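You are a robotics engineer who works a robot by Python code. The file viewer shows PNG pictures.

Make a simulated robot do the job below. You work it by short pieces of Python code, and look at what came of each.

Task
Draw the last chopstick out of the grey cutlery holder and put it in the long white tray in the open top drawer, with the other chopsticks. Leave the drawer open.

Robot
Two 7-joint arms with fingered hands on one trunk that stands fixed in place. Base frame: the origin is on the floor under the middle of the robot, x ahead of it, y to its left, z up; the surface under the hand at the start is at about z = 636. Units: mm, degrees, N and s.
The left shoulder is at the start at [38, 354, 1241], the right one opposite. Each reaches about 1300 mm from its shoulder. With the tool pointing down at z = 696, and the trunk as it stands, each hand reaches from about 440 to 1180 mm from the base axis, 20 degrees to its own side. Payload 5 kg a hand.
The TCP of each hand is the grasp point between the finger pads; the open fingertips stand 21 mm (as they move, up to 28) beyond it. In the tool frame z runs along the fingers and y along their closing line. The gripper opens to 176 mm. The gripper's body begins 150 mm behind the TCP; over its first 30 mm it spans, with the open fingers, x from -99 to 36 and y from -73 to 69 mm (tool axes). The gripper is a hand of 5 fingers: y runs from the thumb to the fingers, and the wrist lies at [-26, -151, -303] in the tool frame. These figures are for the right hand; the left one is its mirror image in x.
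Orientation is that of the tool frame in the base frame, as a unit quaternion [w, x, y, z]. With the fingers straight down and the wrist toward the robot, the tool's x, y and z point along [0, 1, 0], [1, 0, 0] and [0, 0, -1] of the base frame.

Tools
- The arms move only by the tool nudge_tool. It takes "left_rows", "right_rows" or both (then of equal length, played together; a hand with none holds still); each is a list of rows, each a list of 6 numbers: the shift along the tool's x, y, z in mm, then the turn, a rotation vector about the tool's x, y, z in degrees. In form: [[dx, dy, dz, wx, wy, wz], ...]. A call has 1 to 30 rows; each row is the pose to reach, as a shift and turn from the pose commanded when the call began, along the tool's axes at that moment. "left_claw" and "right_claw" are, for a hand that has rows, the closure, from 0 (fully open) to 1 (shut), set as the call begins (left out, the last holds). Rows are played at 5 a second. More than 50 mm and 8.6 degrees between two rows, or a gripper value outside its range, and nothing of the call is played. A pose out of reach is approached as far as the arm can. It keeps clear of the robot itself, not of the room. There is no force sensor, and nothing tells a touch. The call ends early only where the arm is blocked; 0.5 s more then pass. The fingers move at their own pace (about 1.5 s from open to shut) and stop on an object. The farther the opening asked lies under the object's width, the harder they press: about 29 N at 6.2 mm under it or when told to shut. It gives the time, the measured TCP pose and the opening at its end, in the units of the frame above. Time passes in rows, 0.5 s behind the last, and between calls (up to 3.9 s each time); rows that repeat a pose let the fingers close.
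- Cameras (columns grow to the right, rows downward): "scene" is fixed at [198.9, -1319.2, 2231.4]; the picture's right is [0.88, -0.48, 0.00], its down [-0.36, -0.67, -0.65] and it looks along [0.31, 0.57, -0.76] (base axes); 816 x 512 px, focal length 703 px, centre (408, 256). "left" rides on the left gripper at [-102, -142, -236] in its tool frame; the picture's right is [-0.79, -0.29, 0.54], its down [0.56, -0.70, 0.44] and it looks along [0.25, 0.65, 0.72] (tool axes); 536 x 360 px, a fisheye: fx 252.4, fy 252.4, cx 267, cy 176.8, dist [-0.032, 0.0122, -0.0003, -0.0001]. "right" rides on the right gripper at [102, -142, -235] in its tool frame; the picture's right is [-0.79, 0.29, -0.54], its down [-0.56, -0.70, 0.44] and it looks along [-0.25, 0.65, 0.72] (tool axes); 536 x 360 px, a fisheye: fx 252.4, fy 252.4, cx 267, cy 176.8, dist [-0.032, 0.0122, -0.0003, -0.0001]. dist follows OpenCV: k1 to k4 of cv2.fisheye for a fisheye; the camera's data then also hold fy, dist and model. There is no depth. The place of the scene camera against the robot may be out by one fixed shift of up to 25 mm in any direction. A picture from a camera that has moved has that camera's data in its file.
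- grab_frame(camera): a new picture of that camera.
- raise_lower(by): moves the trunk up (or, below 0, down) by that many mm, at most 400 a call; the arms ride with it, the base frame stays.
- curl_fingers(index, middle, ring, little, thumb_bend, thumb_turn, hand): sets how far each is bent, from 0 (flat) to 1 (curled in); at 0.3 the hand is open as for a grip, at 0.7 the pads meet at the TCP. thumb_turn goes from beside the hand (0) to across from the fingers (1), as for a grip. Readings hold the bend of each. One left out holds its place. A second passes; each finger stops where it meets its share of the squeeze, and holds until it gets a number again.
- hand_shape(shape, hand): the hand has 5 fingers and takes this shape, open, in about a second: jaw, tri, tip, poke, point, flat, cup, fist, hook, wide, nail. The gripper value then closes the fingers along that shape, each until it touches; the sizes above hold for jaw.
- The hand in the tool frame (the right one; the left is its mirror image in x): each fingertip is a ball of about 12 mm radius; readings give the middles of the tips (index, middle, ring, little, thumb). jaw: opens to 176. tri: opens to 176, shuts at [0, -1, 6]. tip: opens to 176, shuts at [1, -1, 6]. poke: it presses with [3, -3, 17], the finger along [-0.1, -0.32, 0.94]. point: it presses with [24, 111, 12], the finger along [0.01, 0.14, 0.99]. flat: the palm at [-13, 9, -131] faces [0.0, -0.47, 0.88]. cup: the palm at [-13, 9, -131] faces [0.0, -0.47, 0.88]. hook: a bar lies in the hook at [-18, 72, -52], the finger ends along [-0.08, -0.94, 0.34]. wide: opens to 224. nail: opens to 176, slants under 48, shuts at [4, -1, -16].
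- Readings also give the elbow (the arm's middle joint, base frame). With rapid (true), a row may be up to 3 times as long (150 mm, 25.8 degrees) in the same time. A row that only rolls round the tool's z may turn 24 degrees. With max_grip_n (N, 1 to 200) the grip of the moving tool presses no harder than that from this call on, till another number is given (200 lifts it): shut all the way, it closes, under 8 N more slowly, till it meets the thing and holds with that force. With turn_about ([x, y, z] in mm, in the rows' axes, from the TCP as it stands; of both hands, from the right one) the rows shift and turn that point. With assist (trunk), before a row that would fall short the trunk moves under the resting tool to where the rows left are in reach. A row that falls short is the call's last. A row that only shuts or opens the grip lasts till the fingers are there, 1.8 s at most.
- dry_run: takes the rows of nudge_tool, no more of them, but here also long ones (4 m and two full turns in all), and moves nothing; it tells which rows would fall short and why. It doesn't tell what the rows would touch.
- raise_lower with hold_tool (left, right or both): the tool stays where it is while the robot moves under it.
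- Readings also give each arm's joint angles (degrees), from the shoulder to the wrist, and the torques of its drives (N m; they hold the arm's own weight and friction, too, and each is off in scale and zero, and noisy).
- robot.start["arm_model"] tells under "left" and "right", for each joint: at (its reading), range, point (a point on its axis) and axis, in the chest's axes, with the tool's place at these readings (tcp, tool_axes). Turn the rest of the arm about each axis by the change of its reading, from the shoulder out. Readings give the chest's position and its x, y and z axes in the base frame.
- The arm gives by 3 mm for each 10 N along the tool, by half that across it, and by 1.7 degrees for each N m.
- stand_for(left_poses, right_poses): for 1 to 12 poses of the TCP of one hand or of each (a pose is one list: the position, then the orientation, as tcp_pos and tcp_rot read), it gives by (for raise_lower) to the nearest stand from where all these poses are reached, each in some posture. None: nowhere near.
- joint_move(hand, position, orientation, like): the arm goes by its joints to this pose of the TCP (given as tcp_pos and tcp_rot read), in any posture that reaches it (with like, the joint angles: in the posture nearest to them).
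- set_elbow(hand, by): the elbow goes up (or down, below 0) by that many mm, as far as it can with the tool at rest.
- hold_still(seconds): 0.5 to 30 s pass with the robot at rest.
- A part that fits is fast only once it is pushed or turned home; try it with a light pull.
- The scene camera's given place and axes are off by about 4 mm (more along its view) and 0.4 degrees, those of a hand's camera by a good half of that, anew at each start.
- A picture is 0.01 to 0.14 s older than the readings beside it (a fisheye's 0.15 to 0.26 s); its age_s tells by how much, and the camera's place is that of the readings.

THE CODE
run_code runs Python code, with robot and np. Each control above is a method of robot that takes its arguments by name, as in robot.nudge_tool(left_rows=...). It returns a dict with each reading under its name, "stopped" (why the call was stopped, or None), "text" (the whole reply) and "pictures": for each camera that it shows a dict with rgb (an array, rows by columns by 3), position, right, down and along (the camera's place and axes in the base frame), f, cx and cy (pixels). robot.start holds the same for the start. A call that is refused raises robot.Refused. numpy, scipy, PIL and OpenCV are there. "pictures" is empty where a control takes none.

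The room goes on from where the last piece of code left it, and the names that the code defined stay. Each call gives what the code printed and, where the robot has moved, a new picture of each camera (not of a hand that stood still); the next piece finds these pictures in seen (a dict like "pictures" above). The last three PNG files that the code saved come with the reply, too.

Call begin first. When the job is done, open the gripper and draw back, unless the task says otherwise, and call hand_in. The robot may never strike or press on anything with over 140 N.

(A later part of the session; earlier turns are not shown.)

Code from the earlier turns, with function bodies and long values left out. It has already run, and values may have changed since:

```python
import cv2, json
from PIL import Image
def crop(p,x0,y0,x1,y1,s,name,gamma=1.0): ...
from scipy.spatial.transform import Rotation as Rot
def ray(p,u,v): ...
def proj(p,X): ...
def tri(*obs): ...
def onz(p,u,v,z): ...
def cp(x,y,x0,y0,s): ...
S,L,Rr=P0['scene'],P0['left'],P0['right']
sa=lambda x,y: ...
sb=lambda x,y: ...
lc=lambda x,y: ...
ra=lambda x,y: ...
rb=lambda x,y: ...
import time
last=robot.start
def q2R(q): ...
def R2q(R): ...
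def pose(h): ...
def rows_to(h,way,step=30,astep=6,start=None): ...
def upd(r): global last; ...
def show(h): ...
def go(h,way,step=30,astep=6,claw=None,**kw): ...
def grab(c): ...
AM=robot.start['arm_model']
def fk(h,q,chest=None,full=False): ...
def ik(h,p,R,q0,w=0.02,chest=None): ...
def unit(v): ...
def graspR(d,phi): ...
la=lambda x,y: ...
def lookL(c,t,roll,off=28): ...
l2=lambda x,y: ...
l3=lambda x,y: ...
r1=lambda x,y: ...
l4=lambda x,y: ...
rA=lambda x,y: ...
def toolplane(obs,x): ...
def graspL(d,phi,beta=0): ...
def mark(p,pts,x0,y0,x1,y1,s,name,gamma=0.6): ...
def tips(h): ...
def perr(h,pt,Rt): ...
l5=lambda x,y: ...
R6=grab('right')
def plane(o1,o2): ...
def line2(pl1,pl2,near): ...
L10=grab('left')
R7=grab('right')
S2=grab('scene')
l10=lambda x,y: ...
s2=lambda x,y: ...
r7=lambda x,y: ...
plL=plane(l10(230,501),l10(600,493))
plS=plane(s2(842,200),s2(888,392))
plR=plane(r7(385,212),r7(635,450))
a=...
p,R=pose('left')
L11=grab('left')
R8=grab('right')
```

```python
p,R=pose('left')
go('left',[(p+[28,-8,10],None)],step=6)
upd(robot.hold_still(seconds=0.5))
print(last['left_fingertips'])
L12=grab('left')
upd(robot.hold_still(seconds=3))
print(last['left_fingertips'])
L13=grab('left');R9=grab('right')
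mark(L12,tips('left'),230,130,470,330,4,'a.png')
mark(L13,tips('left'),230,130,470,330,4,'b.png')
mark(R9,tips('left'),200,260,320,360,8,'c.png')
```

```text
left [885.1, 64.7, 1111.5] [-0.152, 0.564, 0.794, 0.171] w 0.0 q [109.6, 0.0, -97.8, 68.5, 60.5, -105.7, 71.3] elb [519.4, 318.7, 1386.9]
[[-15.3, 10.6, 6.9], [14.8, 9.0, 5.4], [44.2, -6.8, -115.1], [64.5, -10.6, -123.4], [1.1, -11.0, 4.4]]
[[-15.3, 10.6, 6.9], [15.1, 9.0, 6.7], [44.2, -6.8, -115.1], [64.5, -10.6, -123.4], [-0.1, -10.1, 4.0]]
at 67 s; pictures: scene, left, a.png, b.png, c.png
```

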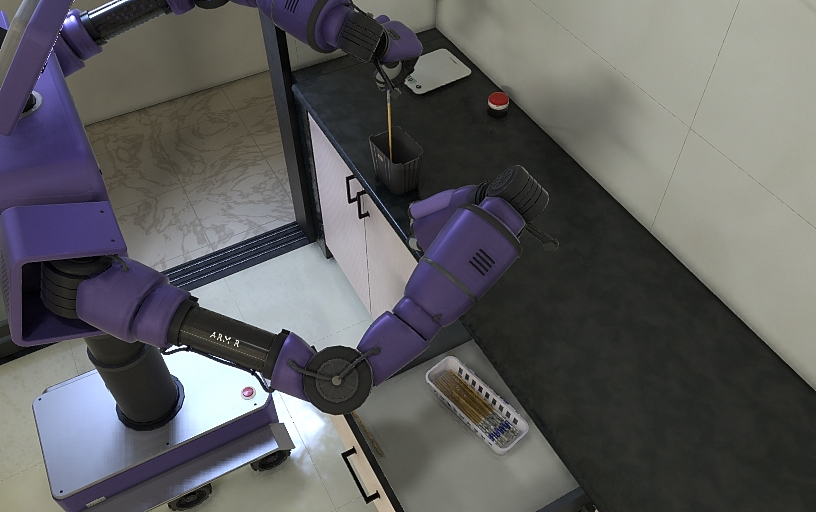

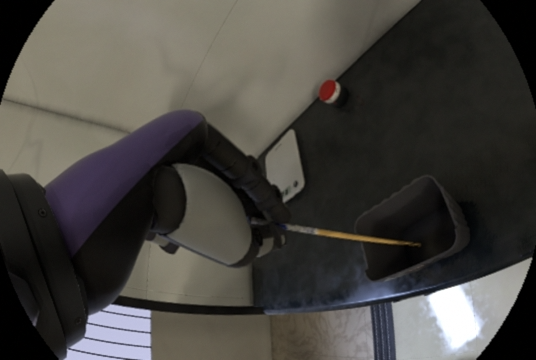

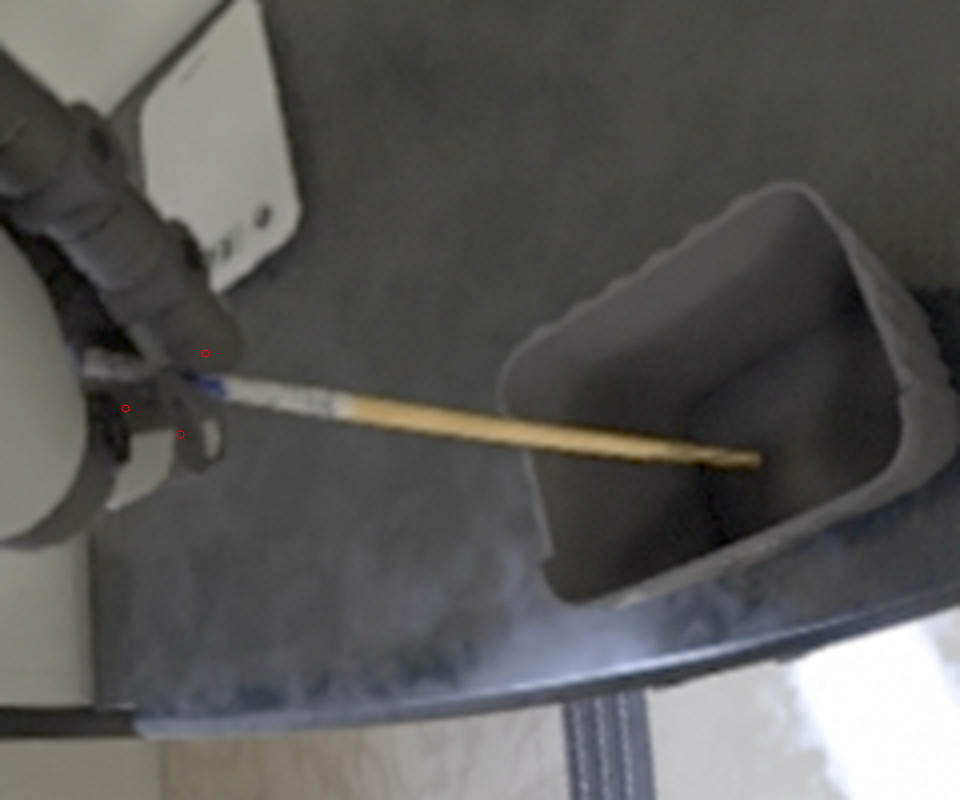

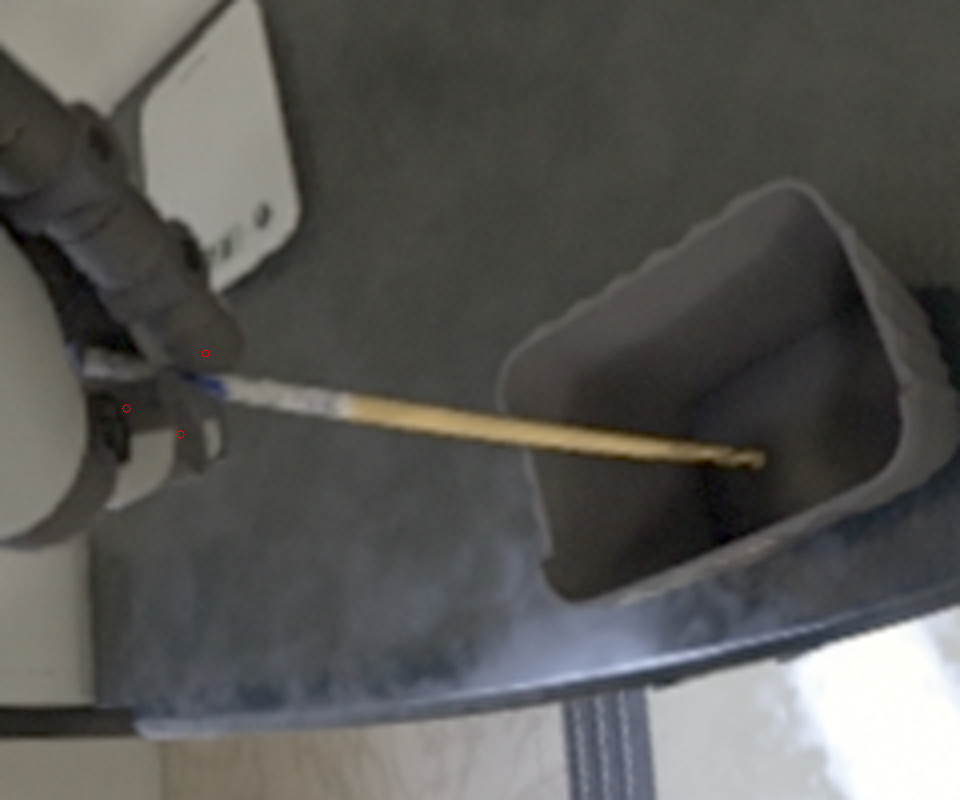

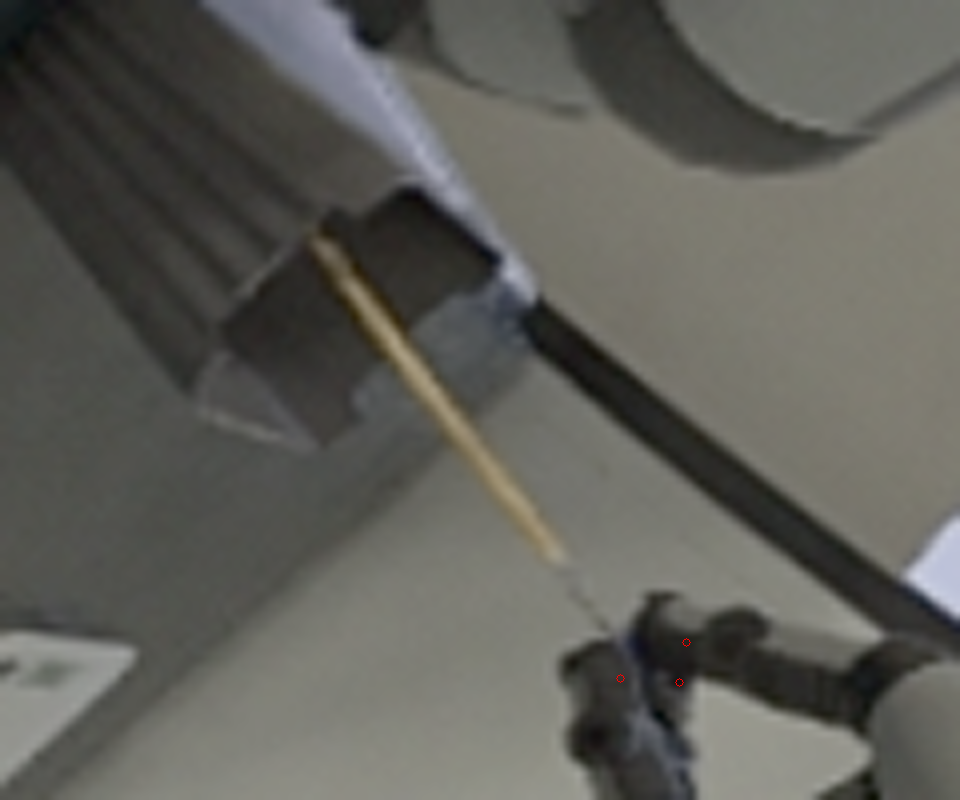

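```python
p,R=pose('left')
way=[(p+[0,0,100],None)]
print(robot.dry_run(left_rows=rows_to('left',way,step=10))['text'])
go('left',way,step=10)
upd(robot.hold_still(seconds=0.5))
L14=grab('left');R10=grab('right');S3=grab('scene')
mark(L14,tips('left'),230,130,470,330,4,'a.png')
mark(R10,tips('left'),200,260,320,360,8,'b.png')
mark(S3,[],350,40,450,200,6,'c.png')
```

```text
every row is in reach
left fingertips at the last pose, as now bent (base frame): [[901.0, 57.0, 1201.0], [889.0, 81.0, 1213.0], [870.0, 48.0, 1333.0], [861.0, 60.0, 1350.0], [875.0, 61.0, 1207.0]]
left [885.8, 63.8, 1213.3] [-0.149, 0.563, 0.795, 0.17] w 0.0 q [115.8, -1.4, -94.8, 62.9, 63.0, -107.9, 64.6] elb [499.4, 303.8, 1432.5]
at 69 s; pictures: scene, left, a.png, b.png, c.png
```

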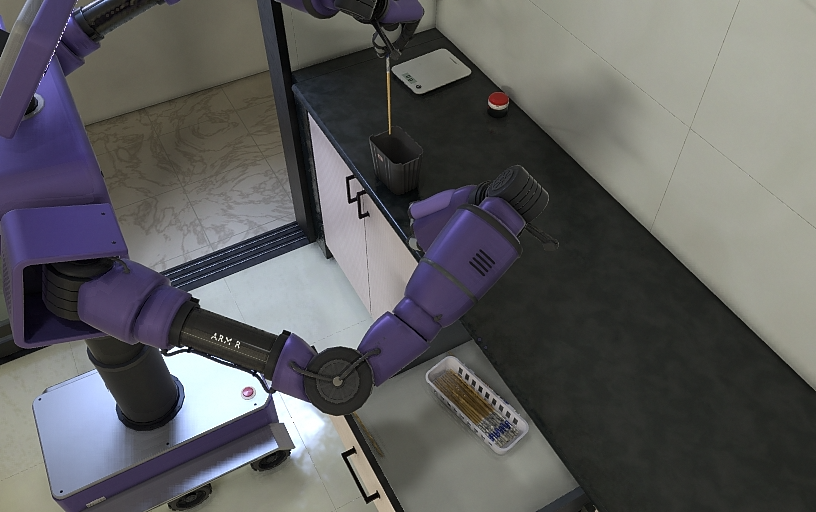

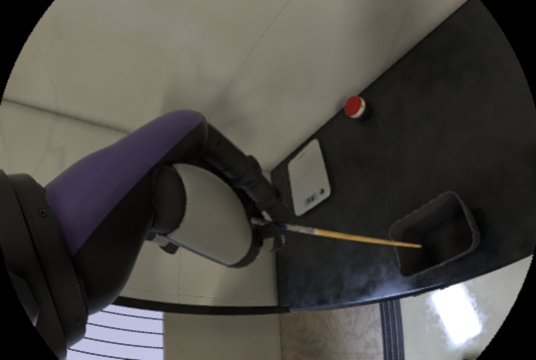

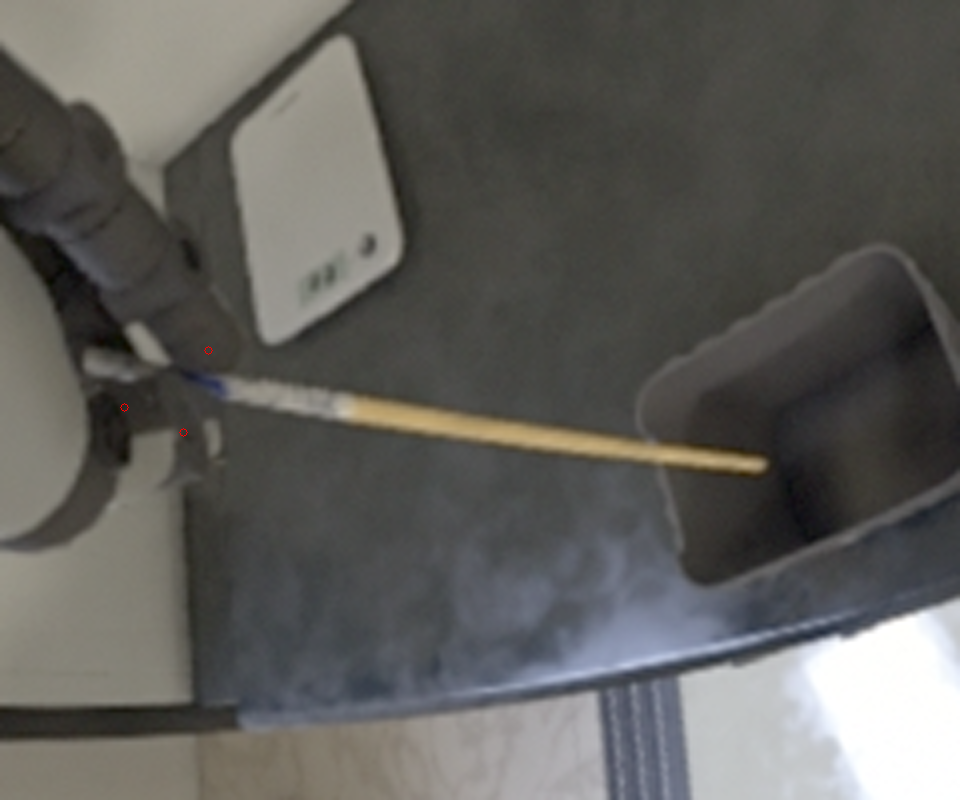

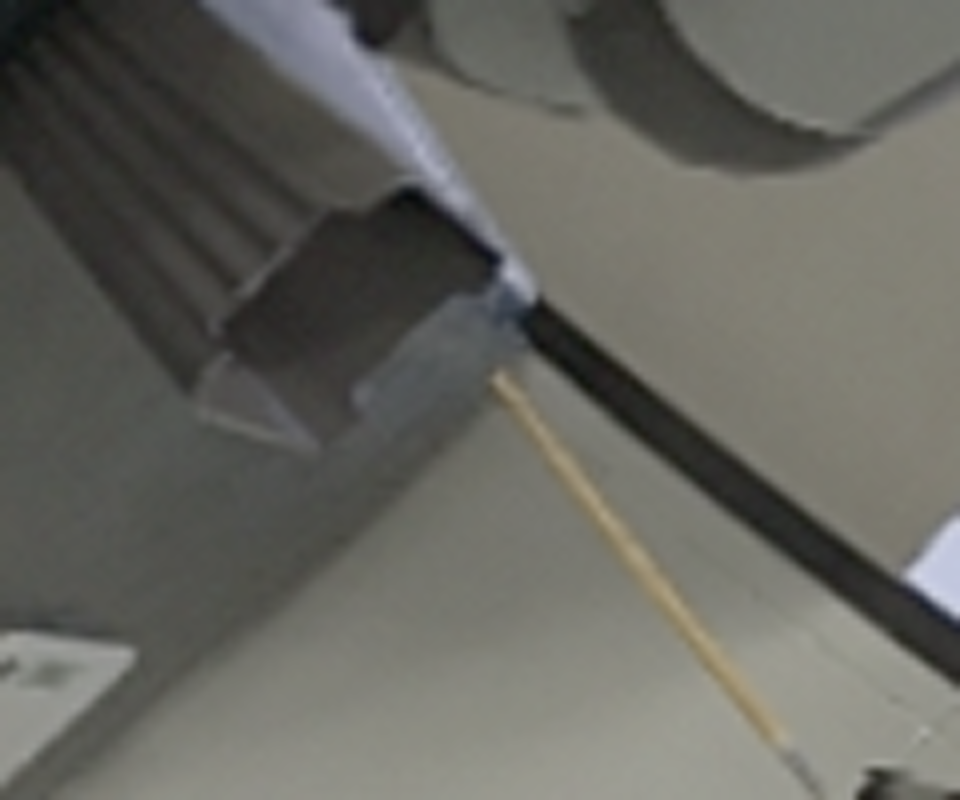

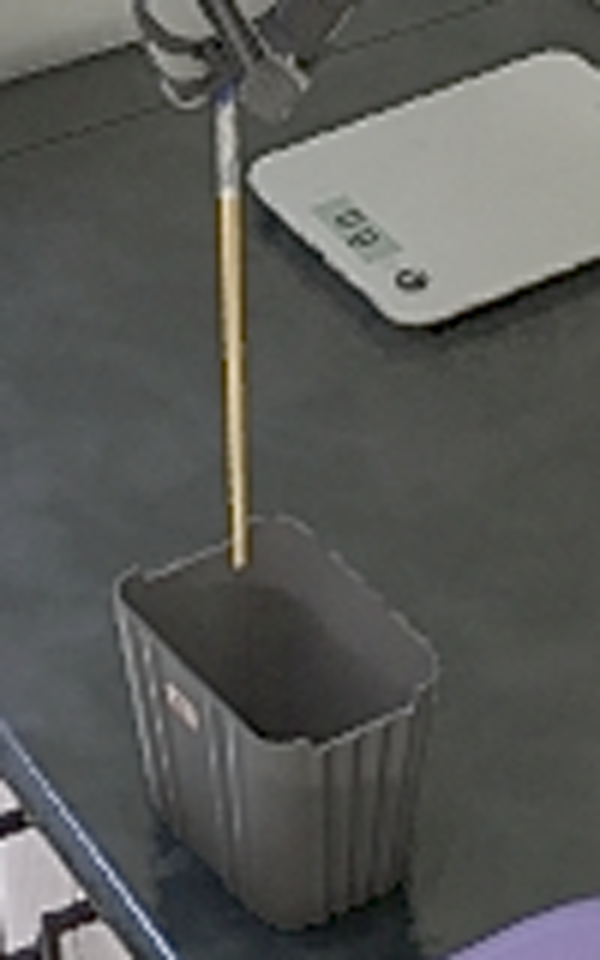

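```python
p,R=pose('left')
l14=lambda x,y:(L14,*cp(x,y,230,130,4))
r10=lambda x,y:(R10,*cp(x,y,200,260,8))
s3=lambda x,y:(S3,*cp(x,y,350,40,6))
T,e=tri(l14(766,466),r10(499,376),s3(238,567));print('tip',T,e,tri(l14(766,466),r10(499,376)))
W,e=tri(l14(350,408),r10(783,746),s3(229,196));print('wood',W,e,tri(l14(350,408),r10(783,746)))
print(np.linalg.norm(T-W),R.T@(T-p),R.T@(W-p),(R.T@unit(T-W)).round(3).tolist())
mark(S3,[],290,290,610,512,4,'a.png',0.7)
mark(R10,[],90,0,310,130,5,'b.png',0.6)
```

```text
tip [ 848.   -21.3 1015.1] [2.2 0.5 2. ] (array([ 848.7,  -22.7, 1015.5]), array([1., 1.]))
wood [ 881.5   44.5 1159. ] [1.8 0.8 2.4] (array([ 882.4,   43.1, 1159.8]), array([0.4, 0.4]))
161.6641463246824 [-144.5  -82.8  141.7] [-38.3 -15.7  39.9] [-0.657, -0.414, 0.63]
at 69 s; pictures: a.png, b.png
```

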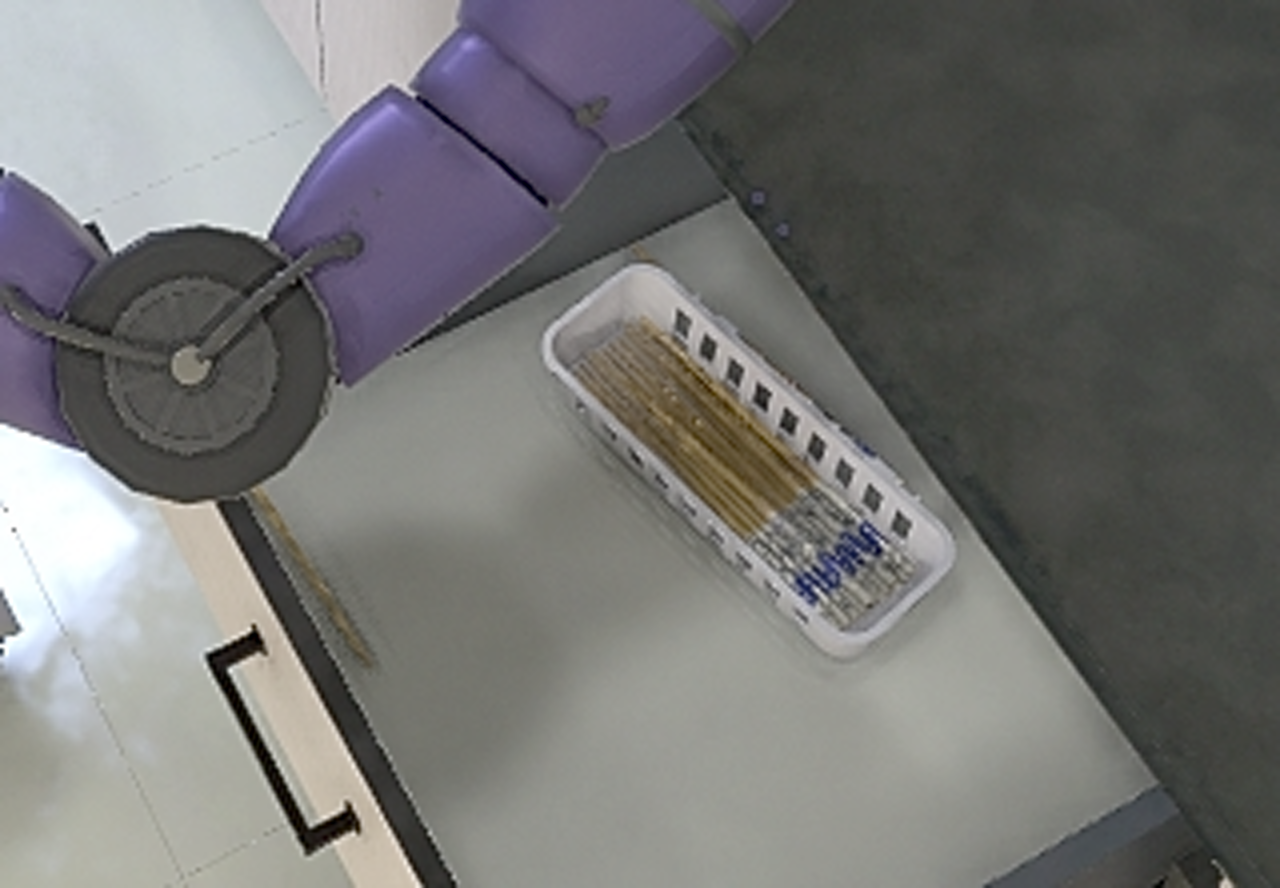

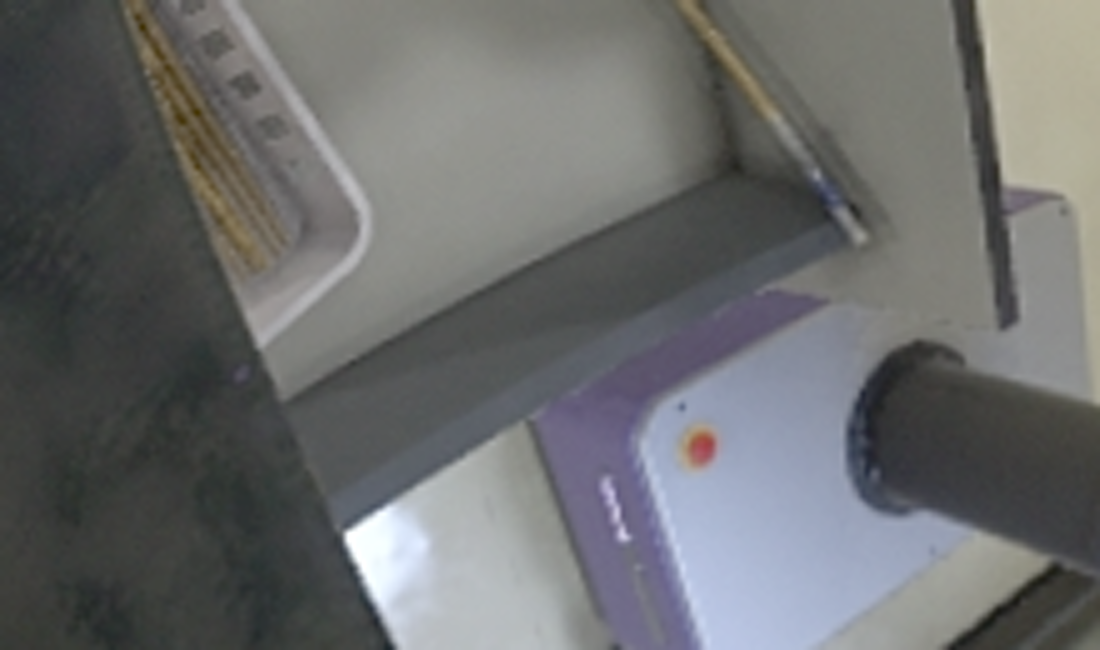

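```python
TL=R.T@(np.array([848.5,-22.3,1015.3])-p);WL=R.T@(np.array([882.1,43.6,1159.5])-p)
r10b=lambda x,y:(R10,*cp(x,y,90,0,5))
print('front top inner corner',tri(r10b(1002,328),rb(57,455)))
print('front top outer corner',tri(r10b(1017,322),rb(42,478)))
print('stray handle',tri(r10b(864,242),rb(150,495)))
print('floor corner',onz(*r10b(735,168),636),onz(*r10b(290,400),636))
print('tray corner',tri(r10b(368,228),rb(434,312),sb(422,266)))
print('front edge',onz(*r10b(952,0),810),onz(*rb(700,795),810))
for z in (700,720,740): print('side top',onz(*r10b(335,500),z),onz(*sb(545,25),z),onz(*sb(80,240),z),onz(*r10b(345,530),z))
# tray rim outline from scene
rim=[(642,264),(600,291),(556,322),(543,347),(556,374),(680,509),(815,650),(842,657),(870,643),(935,586),(955,556),(945,525),(810,396),(672,274)]
s3b=lambda x,y:(S3,*cp(x,y,290,290,4))
for xy in rim: print(onz(*s3b(*xy),683))
print('sticks ends',onz(*s3b(577,362),646),onz(*s3b(645,322),646),onz(*s3b(845,625),646),onz(*s3b(912,570),646))
```

```text
front top inner corner (array([ 439.3, -402.7,  809.5]), array([1.9, 1.9]))
front top outer corner (array([ 424.3, -400.3,  806.4]), array([1.1, 1.1]))
stray handle (array([ 453.6, -445. ,  739.6]), array([1.6, 1.6]))
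floor corner [ 441.4 -477.7  636. ] [ 716.7 -477.3  636. ]
tray corner (array([ 670.3, -540.3,  685.8]), array([3.9, 2.8, 1.2]))
front edge [ 440.4 -571.7  810. ] [ 444.9 -786.   810. ]
side top [ 733.9 -447.4  700. ] [ 828.2 -425.3  700. ] [ 487.1 -427.7  700. ] [ 735.6 -432.7  700. ]
side top [ 739.2 -455.8  720. ] [ 820. -437.  720.] [ 483.3 -439.3  720. ] [ 740.8 -441.7  720. ]
side top [ 744.5 -464.2  740. ] [ 811.8 -448.7  740. ] [ 479.6 -451.   740. ] [ 746.  -450.7  740. ]
[ 757.8 -515.6  683. ]
[ 723.9 -520.2  683. ]
[ 688.  -526.6  683. ]
[ 671.9 -538.5  683. ]
[ 669.5 -559.2  683. ]
[ 689.7 -675.4  683. ]
[ 712.2 -790.2  683. ]
[ 723.6 -801.3  683. ]
[ 742.8 -801.9  683. ]
[ 796.6 -790.3  683. ]
[ 818. -780.  683.]
[ 824.3 -760.4  683. ]
[ 800.7 -647.9  683. ]
[ 770.9 -531.2  683. ]
sticks ends [ 696.9 -539.8  646. ] [ 750.4 -535.2  646. ] [ 749.  -772.8  646. ] [ 804.5 -762.3  646. ]
at 69 s; pictures: none, as the robot has not moved
```

```python
tc=np.array([745.5,-659.,683.]);ta=unit([0.19,-0.982,0]);tn=np.array([-ta[1],ta[0],0])
HP=[]
for x in (-10,10):
    for y,z in [(-30,21),(-22,18),(-38,10),(-45,-2),(-53,-15),(-57,-28),(-60,-40),(-66,-56),(-72,-73),(32,17),(22,19),(43,9),(53,0),(58,-10),(63,-20),(75,-40),(86,-60),(80,-85),(77,-118)]: HP.append((x,y,z))
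for x in (-25,30):
    for y,z in [(-80,-93),(-75,-130),(75,-118)]: HP.append((x,y,z))
for x in np.linspace(-95,-10,8):
    for y,z in [(-15,-30),(0,-25),(16,-25),(32,-26),(52,-25),(68,-45),(70,-80),(72,-110)]: HP.append((x,y,z))
for x in np.linspace(-99,36,6):
    for y,z in [(69,-150),(-73,-150),(55,-180),(-73,-180)]: HP.append((x,y,z))
HP=np.array(HP,float)
SPH=[((-26,-151,-303),65),((-26,-95,-228),55),((102,-142,-235),25),((40,-147,-270),15)]
def boxd(X,lo,hi):
    q=np.maximum(np.array(lo)-X,X-np.array(hi));return np.linalg.norm(np.maximum(q,0),axis=-1)+np.minimum(q.max(-1),0)
def clear(p,R):
    X=np.vstack([p+HP@R.T]+[p+R@np.array(c) for c,r in SPH]);rad=np.r_[np.zeros(len(HP)),[r for c,r in SPH]]
    out={}
    out['counter']=(boxd(X,(770,-2000,820),(1400,600,850))-rad).min()
    out['rail']=(boxd(X,(788,-2000,760),(900,600,825))-rad).min()
    out['front']=(boxd(X,(422,-1000,600),(442,-398,810))-rad).min()
    out['side']=(boxd(X,(440,-466,600),(900,-448,738))-rad).min()
    Y=np.column_stack([(X-tc)@ta,(X-tc)@tn,X[:,2]])
    out['tray']=min((boxd(Y,lo,hi)-rad).min() for lo,hi in [((-140,-57,636),(140,-47,685)),((-140,47,636),(140,57,685)),((-140,-57,636),(-130,57,685)),((-140,-57,636),(140,57,655))])
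    return {k:round(float(v)) for k,v in out.items()}
def placepose(theta,beta,zg,g=50,side=0,s_tip=-118,zh=652):
    al=np.arcsin((zg-zh)/(240-g))
    h=ta*np.cos(al)+np.array([0,0,-np.sin(al)])     # tip -> handle
    Hend=tc+ta*(s_tip+240)+tn*side;Hend[2]=zh
    G=Hend-h*(240-g)
    x=-h;y=tn;z=np.cross(x,y)
    R=np.column_stack([x,y,z])
    R=Rot.from_rotvec(x*np.radians(-theta)).as_matrix()@R
    R=R@Rot.from_euler('y',-beta,degrees=True).as_matrix()
    return G-R[:,2]*4,R,h
for theta in (10,15,20,25):
  for beta in (15,30):
    for zg in (680,690,700):
        p_,R_,h=placepose(theta,beta,zg)
        print(theta,beta,zg,p_,clear(p_,R_))
print(R_.round(2).tolist(),(R_.T@h).round(2).tolist())
```

```text
10 15 680 [ 732.2 -593.9  683.9] {'counter': -4, 'rail': -11, 'front': 91, 'side': 101, 'tray': 1}
10 15 690 [ 732.6 -595.9  693.9] {'counter': -4, 'rail': -12, 'front': 103, 'side': 108, 'tray': 3}
10 15 700 [ 733.1 -598.4  703.9] {'counter': -13, 'rail': -18, 'front': 116, 'side': 114, 'tray': 10}
10 30 680 [ 732.1 -592.9  683.7] {'counter': -11, 'rail': -9, 'front': 71, 'side': 73, 'tray': 0}
10 30 690 [ 732.5 -594.9  693.7] {'counter': -15, 'rail': -10, 'front': 80, 'side': 88, 'tray': 3}
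10 30 700 [ 733.  -597.3  703.8] {'counter': -15, 'rail': -18, 'front': 92, 'side': 98, 'tray': 11}
15 15 680 [ 731.9 -594.   683.8] {'counter': 1, 'rail': -5, 'front': 70, 'side': 104, 'tray': -1}
15 15 690 [ 732.3 -595.9  693.9] {'counter': -7, 'rail': -12, 'front': 82, 'side': 110, 'tray': 1}
15 15 700 [ 732.8 -598.4  703.9] {'counter': -9, 'rail': -14, 'front': 95, 'side': 116, 'tray': 10}
15 30 680 [ 731.8 -593.   683.6] {'counter': -3, 'rail': -3, 'front': 57, 'side': 60, 'tray': -3}
15 30 690 [ 732.2 -594.9  693.7] {'counter': -5, 'rail': -10, 'front': 64, 'side': 80, 'tray': 2}
15 30 700 [ 732.7 -597.4  703.7] {'counter': -6, 'rail': -12, 'front': 75, 'side': 94, 'tray': 8}
20 15 680 [ 731.6 -594.   683.7] {'counter': 0, 'rail': -4, 'front': 49, 'side': 87, 'tray': -2}
20 15 690 [ 732.  -596.   693.8] {'counter': -2, 'rail': -5, 'front': 60, 'side': 107, 'tray': 2}
20 15 700 [ 732.4 -598.5  703.8] {'counter': -4, 'rail': -7, 'front': 73, 'side': 117, 'tray': 6}
20 30 680 [ 731.5 -593.   683.5] {'counter': 10, 'rail': -2, 'front': 40, 'side': 45, 'tray': -3}
20 30 690 [ 731.9 -594.9  693.6] {'counter': 4, 'rail': -3, 'front': 50, 'side': 65, 'tray': 1}
20 30 700 [ 732.4 -597.4  703.7] {'counter': -2, 'rail': -5, 'front': 59, 'side': 84, 'tray': 6}
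25 15 680 [ 731.3 -594.1  683.6] {'counter': 13, 'rail': 4, 'front': 26, 'side': 70, 'tray': -4}
25 15 690 [ 731.6 -596.   693.6] {'counter': 11, 'rail': 3, 'front': 37, 'side': 89, 'tray': 0}
25 15 700 [ 732.1 -598.5  703.6] {'counter': 6, 'rail': 1, 'front': 47, 'side': 109, 'tray': 3}
25 30 680 [ 731.3 -593.1  683.4] {'counter': 16, 'rail': 5, 'front': 14, 'side': 29, 'tray': -5}
25 30 690 [ 731.6 -595.   693.5] {'counter': 12, 'rail': 4, 'front': 29, 'side': 48, 'tray': -3}
25 30 700 [ 732.1 -597.4  703.5] {'counter': 6, 'rail': 2, 'front': 44, 'side': 68, 'tray': 5}
[[0.03, 0.91, 0.41], [0.98, 0.07, -0.21], [-0.22, 0.41, -0.89]] [-0.87, 0.0, 0.5]
at 69 s; pictures: none, as the robot has not moved
```

```python
for g in (30,40):
 for theta in (27,32):
  for beta in (15,28):
    for zg in (700,708):
        p_,R_,h=placepose(theta,beta,zg,g=g,side=-4)
        print(g,theta,beta,zg,p_,clear(p_,R_))
p_,R_,h=placepose(30,20,705,g=35,side=-4)
print(robot.stand_for(right_poses=[list(p_)+R2q(R_)])['text'])
for dz in (0,-100,-200):
    ch=(np.array(last['chest position'])+[0,0,dz],np.array(last['chest axes']).T)
    q,e=ik('right',p_,R_,np.array(robot.start['right_joint angles']),chest=ch);pts=fk('right',q,ch,full=True)[2];print(dz,q,round(e),pts[3],pts[5])
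```

```text
30 27 15 700 [ 724.1 -578.9  703.6] {'counter': 12, 'rail': 13, 'front': 35, 'side': 92, 'tray': 1}
30 27 15 708 [ 724.6 -581.1  711.6] {'counter': 10, 'rail': 12, 'front': 43, 'side': 98, 'tray': 8}
30 27 28 700 [ 724.1 -578.   703.5] {'counter': 13, 'rail': 13, 'front': 30, 'side': 62, 'tray': 2}
30 27 28 708 [ 724.5 -580.2  711.5] {'counter': 11, 'rail': 12, 'front': 37, 'side': 75, 'tray': 7}
30 32 15 700 [ 723.9 -579.   703.4] {'counter': 21, 'rail': 20, 'front': 10, 'side': 72, 'tray': 0}
30 32 15 708 [ 724.3 -581.1  711.4] {'counter': 13, 'rail': 19, 'front': 18, 'side': 87, 'tray': 5}
30 32 28 700 [ 723.9 -578.1  703.3] {'counter': 21, 'rail': 20, 'front': 9, 'side': 45, 'tray': 0}
30 32 28 708 [ 724.3 -580.2  711.4] {'counter': 13, 'rail': 19, 'front': 20, 'side': 60, 'tray': 6}
40 27 15 700 [ 726.1 -589.1  703.6] {'counter': 10, 'rail': 10, 'front': 35, 'side': 96, 'tray': 0}
40 27 15 708 [ 726.5 -591.3  711.6] {'counter': 8, 'rail': 9, 'front': 44, 'side': 109, 'tray': 8}
40 27 28 700 [ 726.1 -588.2  703.5] {'counter': 11, 'rail': 11, 'front': 33, 'side': 64, 'tray': 2}
40 27 28 708 [ 726.5 -590.4  711.5] {'counter': 8, 'rail': 10, 'front': 40, 'side': 79, 'tray': 8}
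40 32 15 700 [ 725.8 -589.1  703.4] {'counter': 19, 'rail': 18, 'front': 10, 'side': 78, 'tray': 0}
40 32 15 708 [ 726.3 -591.3  711.4] {'counter': 13, 'rail': 17, 'front': 18, 'side': 93, 'tray': 5}
40 32 28 700 [ 725.8 -588.2  703.4] {'counter': 19, 'rail': 18, 'front': 10, 'side': 47, 'tray': 0}
40 32 28 708 [ 726.3 -590.4  711.4] {'counter': 12, 'rail': 17, 'front': 21, 'side': 62, 'tray': 6}
by: 0.0
0 [ -7.7  33.9   8.1 112.6  25.8 -36.2   7.7] 0 [  -9.7 -636.9  838.3] [ 447.3 -608.3  901.6]
-100 [ -5.7  40.1  10.3 120.3  27.8 -45.6  14.1] 0 [  10.  -680.5  770.2] [ 447.3 -608.3  901.6]
-200 [ -1.4  46.9  12.5 125.6  32.4 -54.6  19.3] 0 [  42.2 -723.7  711.2] [ 447.3 -608.3  901.6]
at 69 s; pictures: scene
```

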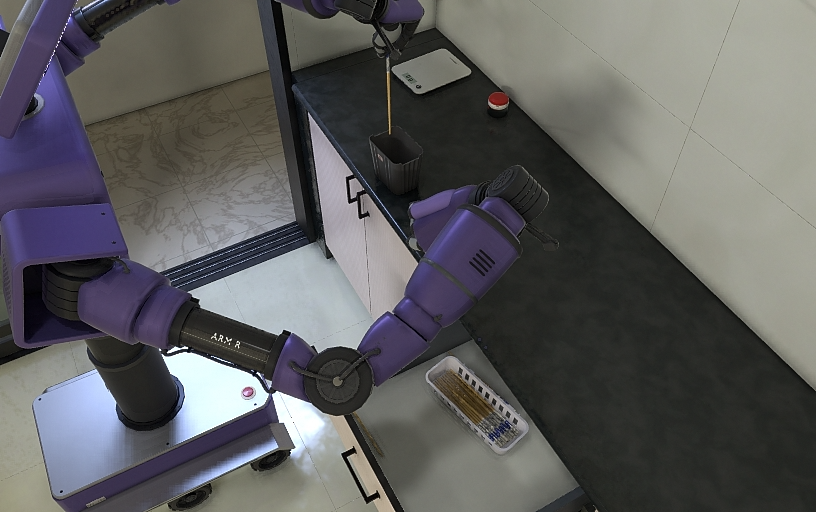

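```python
uL=unit(TL-WL);GL=TL-uL*32
HPL=HP*[-1,1,1];SPHL=[((-c[0],c[1],c[2]),r) for c,r in SPH]
def cloud(h,p,R):
    H,Sp=(HP,SPH) if h=='right' else (HPL,SPHL)
    return np.vstack([p+H@R.T]+[p+R@np.array(c) for c,r in Sp]),np.r_[np.zeros(len(H)),[r for c,r in Sp]]
def rightR(u,roll,beta):
    e2=unit(np.array([1.,0,0])-u*u[0]);z=Rot.from_rotvec(u*np.radians(roll)).apply(e2)
    return np.column_stack([u,np.cross(z,u),z])@Rot.from_euler('y',-beta,degrees=True).as_matrix()
def margin(h,q):
    rg=np.array(AM[h]['range']);return min((q-rg[:,0]).min(),(rg[:,1]-q).min())
pl0,Rl0=pose('left');res=[]
rng=np.random.default_rng(1);t0=time.time()
while time.time()-t0<40:
    G=np.array([rng.uniform(880,960),rng.uniform(-330,-200),rng.uniform(960,1060)])
    Rl=Rot.from_rotvec(np.radians(rng.normal(size=3)*25+[-25,0,-25])).as_matrix()@Rl0
    u=Rl@uL;pl=G-Rl@GL
    if pl[0]<880: continue
    ql,e=ik('left',pl,Rl,np.array([90,5,-70,70,50,-90,40.]))
    if e>1 or margin('left',ql)<10 or ql[3]<30: continue
    Xl,rl=cloud('left',pl,Rl)
    if (boxd(Xl,(800,-110,850),(930,50,995))-rl).min()<60: continue
    for roll in (-90,-60,-30,0,30):
        Rr_=rightR(u,roll,18)
        Xr,rr=cloud('right',G,Rr_)
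        if (Xr[:,2]-rr).min()<900 or (boxd(Xr,(800,-110,850),(930,50,995))-rr).min()<60: continue
        gap=(np.linalg.norm(Xl[:,None]-Xr[None],axis=2)-rl[:,None]-rr[None]).min()
        if gap<60: continue
        qr,e=ik('right',G,Rr_,np.array([50,35,-20,90,80,-80,-100.]))
        if e>1: continue
        m=min(margin('left',ql),margin('right',qr))
        res.append((m,G,Rl,roll,u,ql,qr,gap,pl))
res.sort(key=lambda a:-a[0]);print(len(res))
for m,G,Rl,roll,u,ql,qr,gap,pl in res[:10]:
    print(round(m),G,'pl',pl,'u',u.round(2).tolist(),roll,'zR',rightR(u,roll,18)[:,2].round(2).tolist(),ql,qr,round(gap),np.degrees(Rot.from_matrix(Rl@Rl0.T).as_rotvec()))
```

```text
82
30 [ 910.7 -299.2  963.5] pl [ 959.4 -173.5 1092.8] u [-0.29, -0.64, -0.71] -30 zR [0.88, 0.39, -0.28] [ 68.3  10.9 -59.7  85.8  17.6 -38.   43.1] [  41.3   35.   -18.2   94.1   82.6  -71.2 -142.1] 91 [-33.3 -35.7 -62.1]
28 [ 930.6 -224.7  994.2] pl [ 980.9 -150.7 1158.2] u [-0.3, -0.36, -0.88] -30 zR [0.88, 0.46, -0.14] [ 87.3   8.  -68.8  77.8  35.4 -54.1  30.7] [  38.2   24.5  -11.3   90.1   89.   -66.2 -143.6] 89 [-15.4 -21.9 -62.9]
27 [ 886.5 -218.8 1046.1] pl [ 893.3  -85.2 1176.6] u [-0.08, -0.7, -0.71] -30 zR [0.85, 0.51, -0.16] [ 83.4  11.1 -67.6  99.   15.  -83.6  68.8] [  45.6   33.1  -20.8  100.1   82.2  -72.7 -144.8] 83 [-25.5 -31.2 -32.8]
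27 [ 920.9 -235.6 1035.9] pl [ 996.8  -89.6 1124.4] u [-0.45, -0.76, -0.46] -30 zR [0.87, 0.17, -0.45] [ 88.1   4.1 -59.7  62.   48.9 -71.2  49.5] [  60.2   31.2  -34.2   96.8   66.1  -83.4 -116.7] 79 [-41.7  -5.  -27.9]
27 [ 880.2 -282.4  965.8] pl [ 946.7 -174.3 1102.9] u [-0.39, -0.55, -0.74] -30 zR [0.88, 0.36, -0.32] [ 84.4   4.1 -67.6  77.4  33.3 -64.4  47.7] [  38.1   35.2  -16.7   99.8   81.9  -69.4 -131.3] 85 [-27.  -16.  -47.7]
26 [ 957.8 -237.5 1047.2] pl [1015.2 -113.7 1174.9] u [-0.35, -0.64, -0.68] -30 zR [0.88, 0.35, -0.32] [ 90.8   3.3 -64.5  66.   39.  -66.2  46.7] [  54.6   29.9  -24.9   89.7   77.3  -74.3 -130.6] 83 [-29.5 -15.8 -38.2]
26 [ 942.  -227.2 1035.9] pl [1048.2 -101.9 1125. ] u [-0.6, -0.64, -0.48] -30 zR [0.84, 0.08, -0.53] [ 85.2   3.1 -52.8  50.6  62.8 -54.5  17.5] [  62.3   27.8  -34.1   91.8   64.6  -83.6 -106.9] 83 [-46.1  -8.  -48.8]
26 [ 896.1 -247.9 1042. ] pl [ 974.7  -92.4 1109.4] u [-0.46, -0.81, -0.36] -30 zR [0.87, 0.1, -0.48] [ 77.4  11.8 -54.8  77.4  45.1 -60.1  52.1] [  62.5   32.3  -37.2  100.7   63.2  -89.1 -113.6] 81 [-51.7 -13.2 -35.1]
26 [ 881.6 -319.4  981.6] pl [ 906.2 -165.1 1084.1] u [-0.18, -0.82, -0.55] -30 zR [0.87, 0.4, -0.31] [ 80.2   2.5 -67.2  85.4  20.2 -81.5  77.3] [  44.7   40.7  -22.9  100.    79.   -76.2 -144.4] 81 [-36.7 -21.7 -23.1]
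25 [ 886.4 -294.7 1017.6] pl [ 984.4 -154.8 1093.5] u [-0.56, -0.72, -0.4] -30 zR [0.85, 0.05, -0.52] [ 83.4   2.5 -57.5  61.1  53.  -61.5  41.5] [  58.1   35.6  -33.3  101.7   65.   -87.2 -109.4] 81 [-48.   -4.7 -38. ]
at 69 s; pictures: none, as the robot has not moved
```

```python
Rl=Rot.from_rotvec(np.radians([-41.7,-5,-27.9])).as_matrix()@Rl0
G=np.array([925,-260,1015.]);u=Rl@uL;pl=G-Rl@GL
Rh=rightR(u,-30,18)
print(pl,u,Rh[:,2])
go('right',[(G-Rh[:,2]*170+[0,-40,0],Rh)],step=25,astep=5)
upd(robot.hand_shape(shape='tip',hand='right'))
upd(robot.nudge_tool(right_rows=[[0]*6]*7,right_claw=0.82));print(last['right_fingertips'],last['right_width'])
way=[(pl+[0,0,50],Rl),(pl,Rl)]
rows=rows_to('left',way,step=14,astep=3);print(len(rows))
p,R=pose('left')
for r in rows[::2]:
    print(p+R@np.array(r[:3])+R@Rot.from_rotvec(np.radians(r[3:])).as_matrix()@TL,end=' ')
print(robot.dry_run(left_rows=rows)['text'])
```

```text
[1000.8 -114.  1103.5] [-0.4 -0.8 -0.5] [ 0.9  0.2 -0.5]
right [775.8, -327.1, 1092.4] [0.499, -0.396, 0.756, -0.151] w 33.5 q [66.2, 59.2, -43.2, 119.8, 85.2, -73.6, -105.7] elb [295.5, -769.2, 1147.4]
[[1.2, 27.5, 6.6], [-14.4, -6.5, -82.6], [-43.6, -12.5, -98.2], [-62.6, -16.0, -108.4], [0.3, -29.8, 4.0]] 31.0
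21
[ 854.1  -40.5 1016. ] [ 863.7  -75.4 1017.2] [ 872.6 -109.2 1019.4] [ 880.6 -141.9 1022.7] [ 887.8 -173.4 1026.9] [ 894.3 -203.4 1031.9] [ 900.3 -232.  1037.5] [ 905.7 -259.  1043.6] [ 910.6 -284.4 1050.1] [ 910.6 -284.4 1025.1] [ 910.6 -284.4 1000.1] every row is in reach
left fingertips at the last pose, as now bent (base frame): [[1009.0, -132.0, 1101.0], [1011.0, -102.0, 1093.0], [990.0, -39.0, 1197.0], [989.0, -16.0, 1200.0], [989.0, -114.0, 1096.0]]
at 77 s; pictures: scene, right
```

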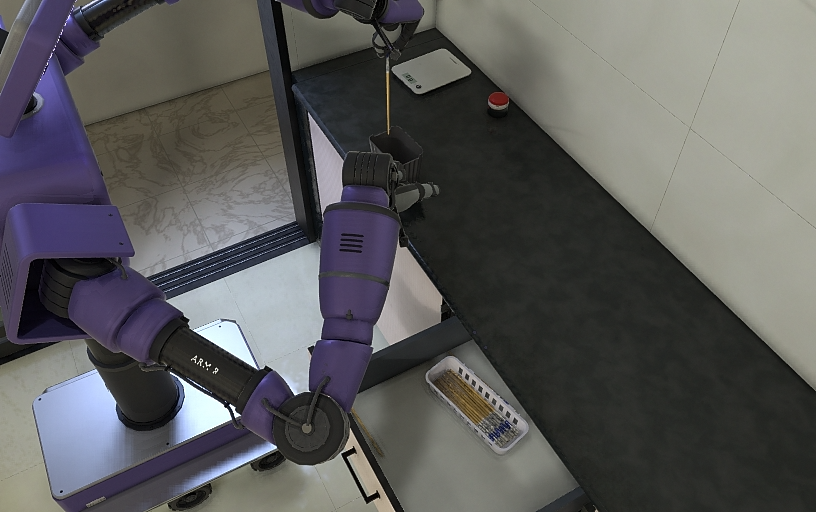

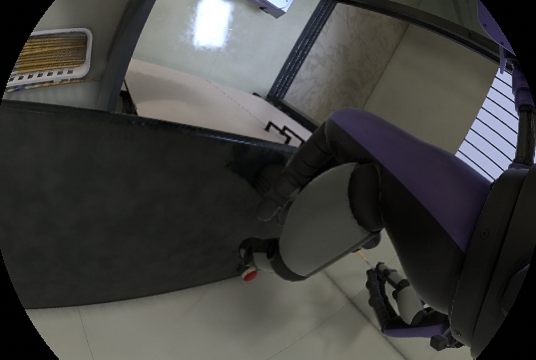

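```python
p,R=pose('left')
go('left',[(p+[0,0,14],R),(pl+[0,0,50],Rl),(pl,Rl)],step=14,astep=3)
upd(robot.hold_still(seconds=1))
L15=grab('left');R11=grab('right');S4=grab('scene')
p,R=pose('left');T=p+R@TL;W=p+R@WL
print(T,W,last['left_fingertips'])
mark(L15,[T,W]+tips('right'),230,130,470,330,4,'a.png')
mark(R11,[T,W],150,180,330,340,6,'b.png')
mark(S4,[T,W]+tips('right'),390,80,520,230,6,'c.png')
```

```text
left [998.1, -115.0, 1101.4] [0.141, 0.743, 0.651, -0.068] w 0.0 q [96.9, 7.0, -80.8, 64.2, 61.6, -60.8, 60.3] elb [535.0, 376.6, 1296.6]
[ 909.2 -284.5  997. ] [ 982.6 -160.9 1071.9] [[-15.0, 10.6, 7.1], [16.3, 8.9, 6.1], [44.2, -6.8, -115.1], [64.5, -10.6, -123.4], [1.1, -11.1, 3.4]]
at 82 s; pictures: scene, left, a.png, b.png, c.png
```

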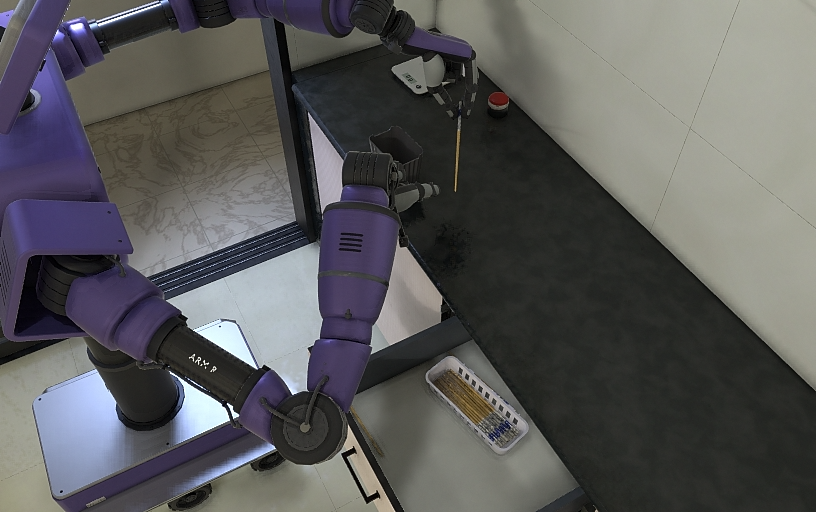

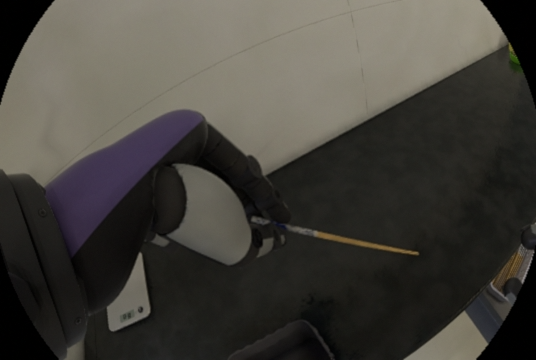

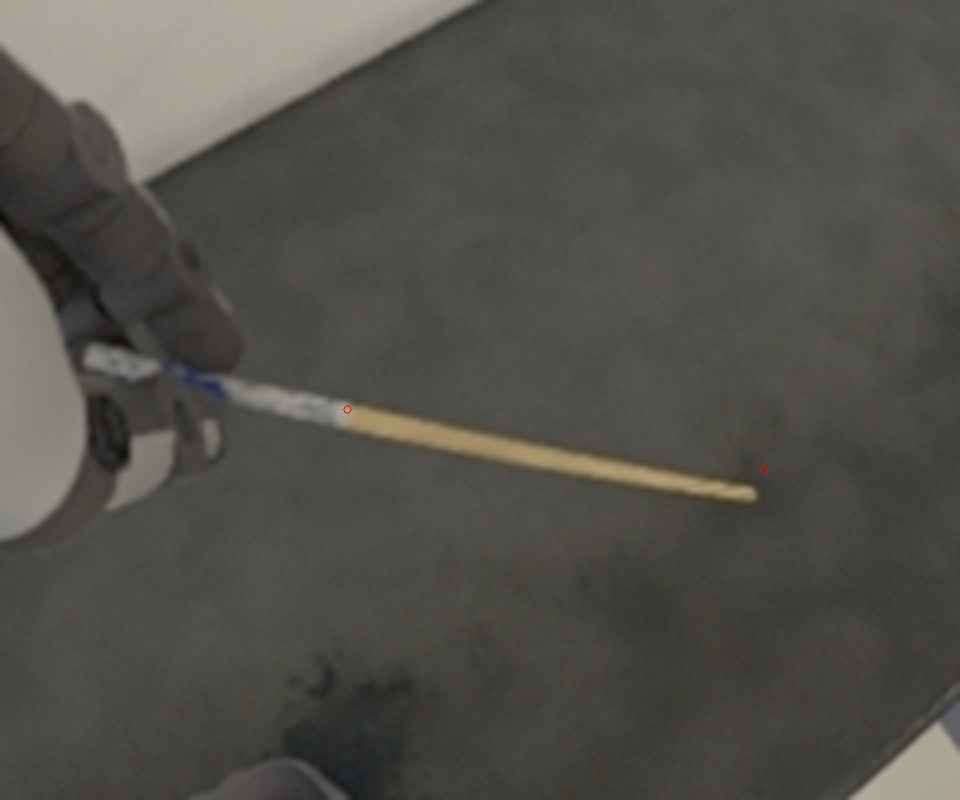

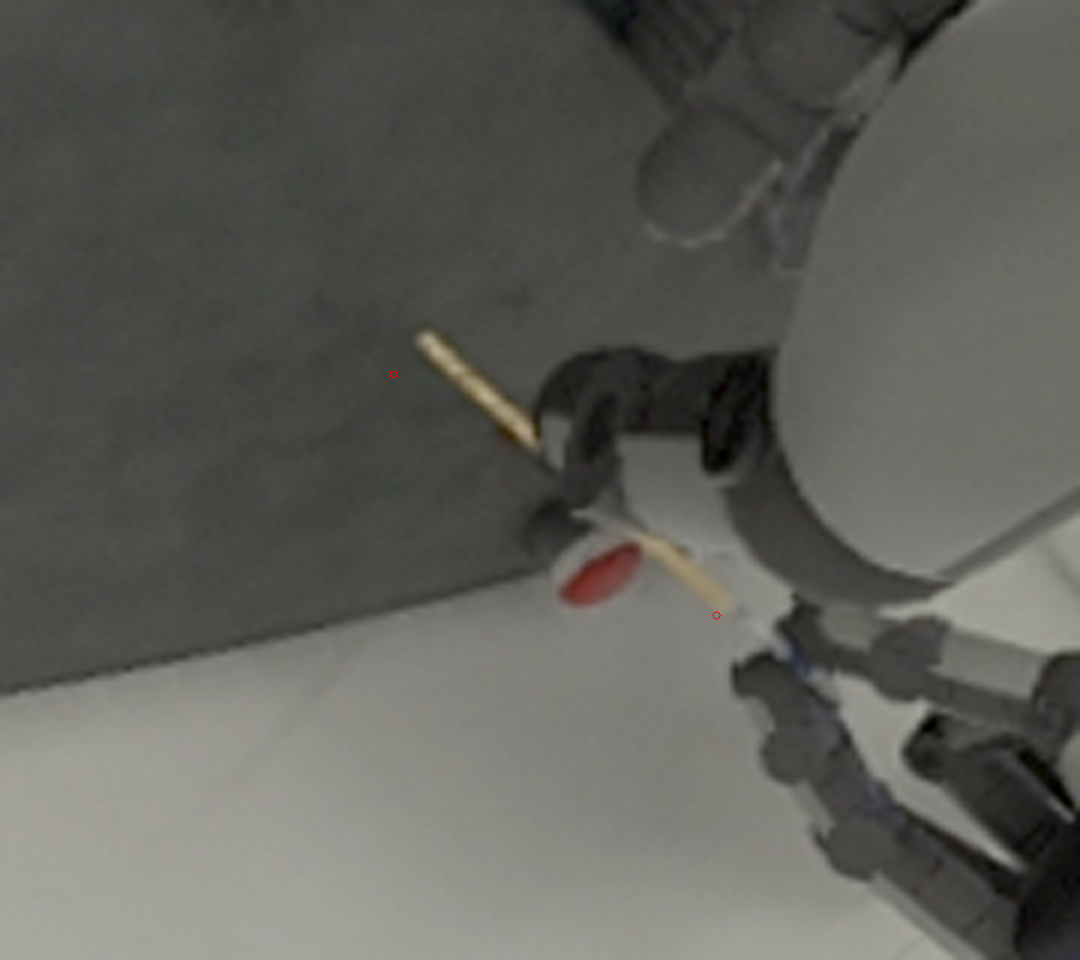

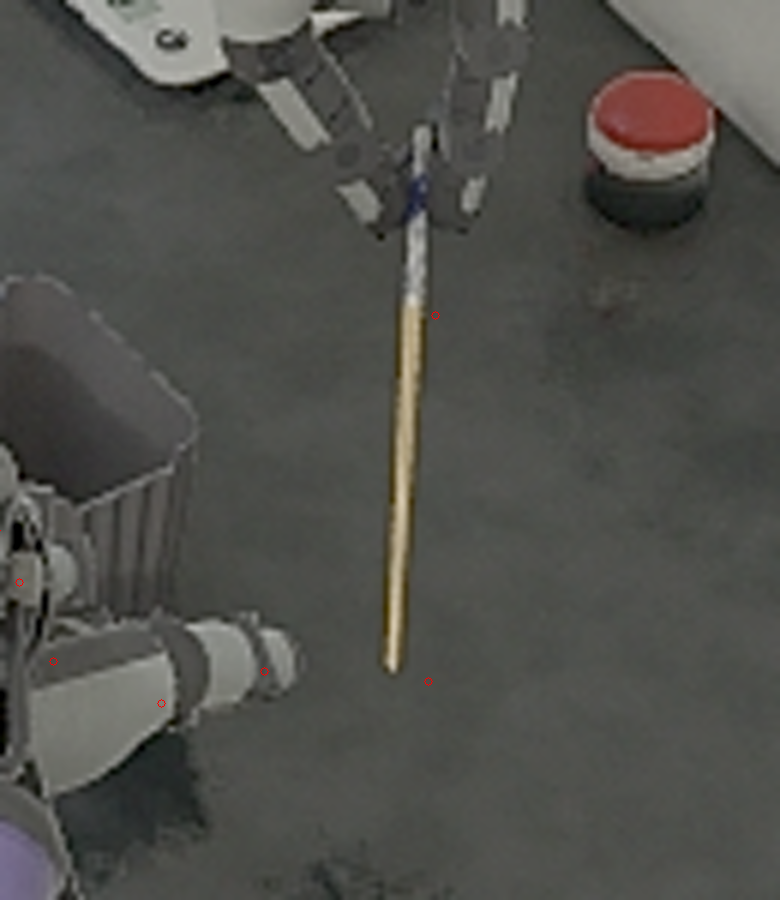

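```python
T,e=tri((L15,*cp(754,496,230,130,4)),(R11,*cp(423,338,150,180,6)));print(T,e)
W,e=tri((L15,*cp(349,418,230,130,4)),(R11,*cp(730,605,150,180,6)));print(W,e)
u=unit(T-W);print(u.round(3).tolist(),np.linalg.norm(T-W))
Rh=rightR(u,-30,18);G=T-u*33
go('right',[(G-Rh[:,2]*100,Rh),(G-Rh[:,2]*42,Rh)],step=20,astep=4)
upd(robot.hold_still(seconds=0.5))
L16=grab('left');R12=grab('right')
mark(L16,[T,W]+tips('right'),300,180,500,330,5,'a.png')
mark(R12,[T,W]+tips('right'),170,170,330,310,6,'b.png')
perr('right',G-Rh[:,2]*42,Rh);print(last['left_fingertips'])
```

```text
[ 902.4 -275.3  992.6] [2.1 2.1]
[ 977.6 -159.  1073.1] [1.3 1.3]
[-0.469, -0.726, -0.503] 160.1857541566295
right [880.5, -257.5, 1026.0] [0.506, -0.373, 0.767, -0.13] w 31.3 q [64.5, 46.5, -48.4, 106.0, 77.1, -68.2, -108.7] elb [365.5, -695.0, 1104.3]
err tool [0.8 1.9 0.3] [ 0.  -0.1  0.2]
[[-15.0, 10.6, 7.1], [16.3, 8.9, 6.1], [44.2, -6.8, -115.1], [64.5, -10.6, -123.4], [1.1, -11.1, 3.4]]
at 85 s; pictures: scene, right, a.png, b.png
```

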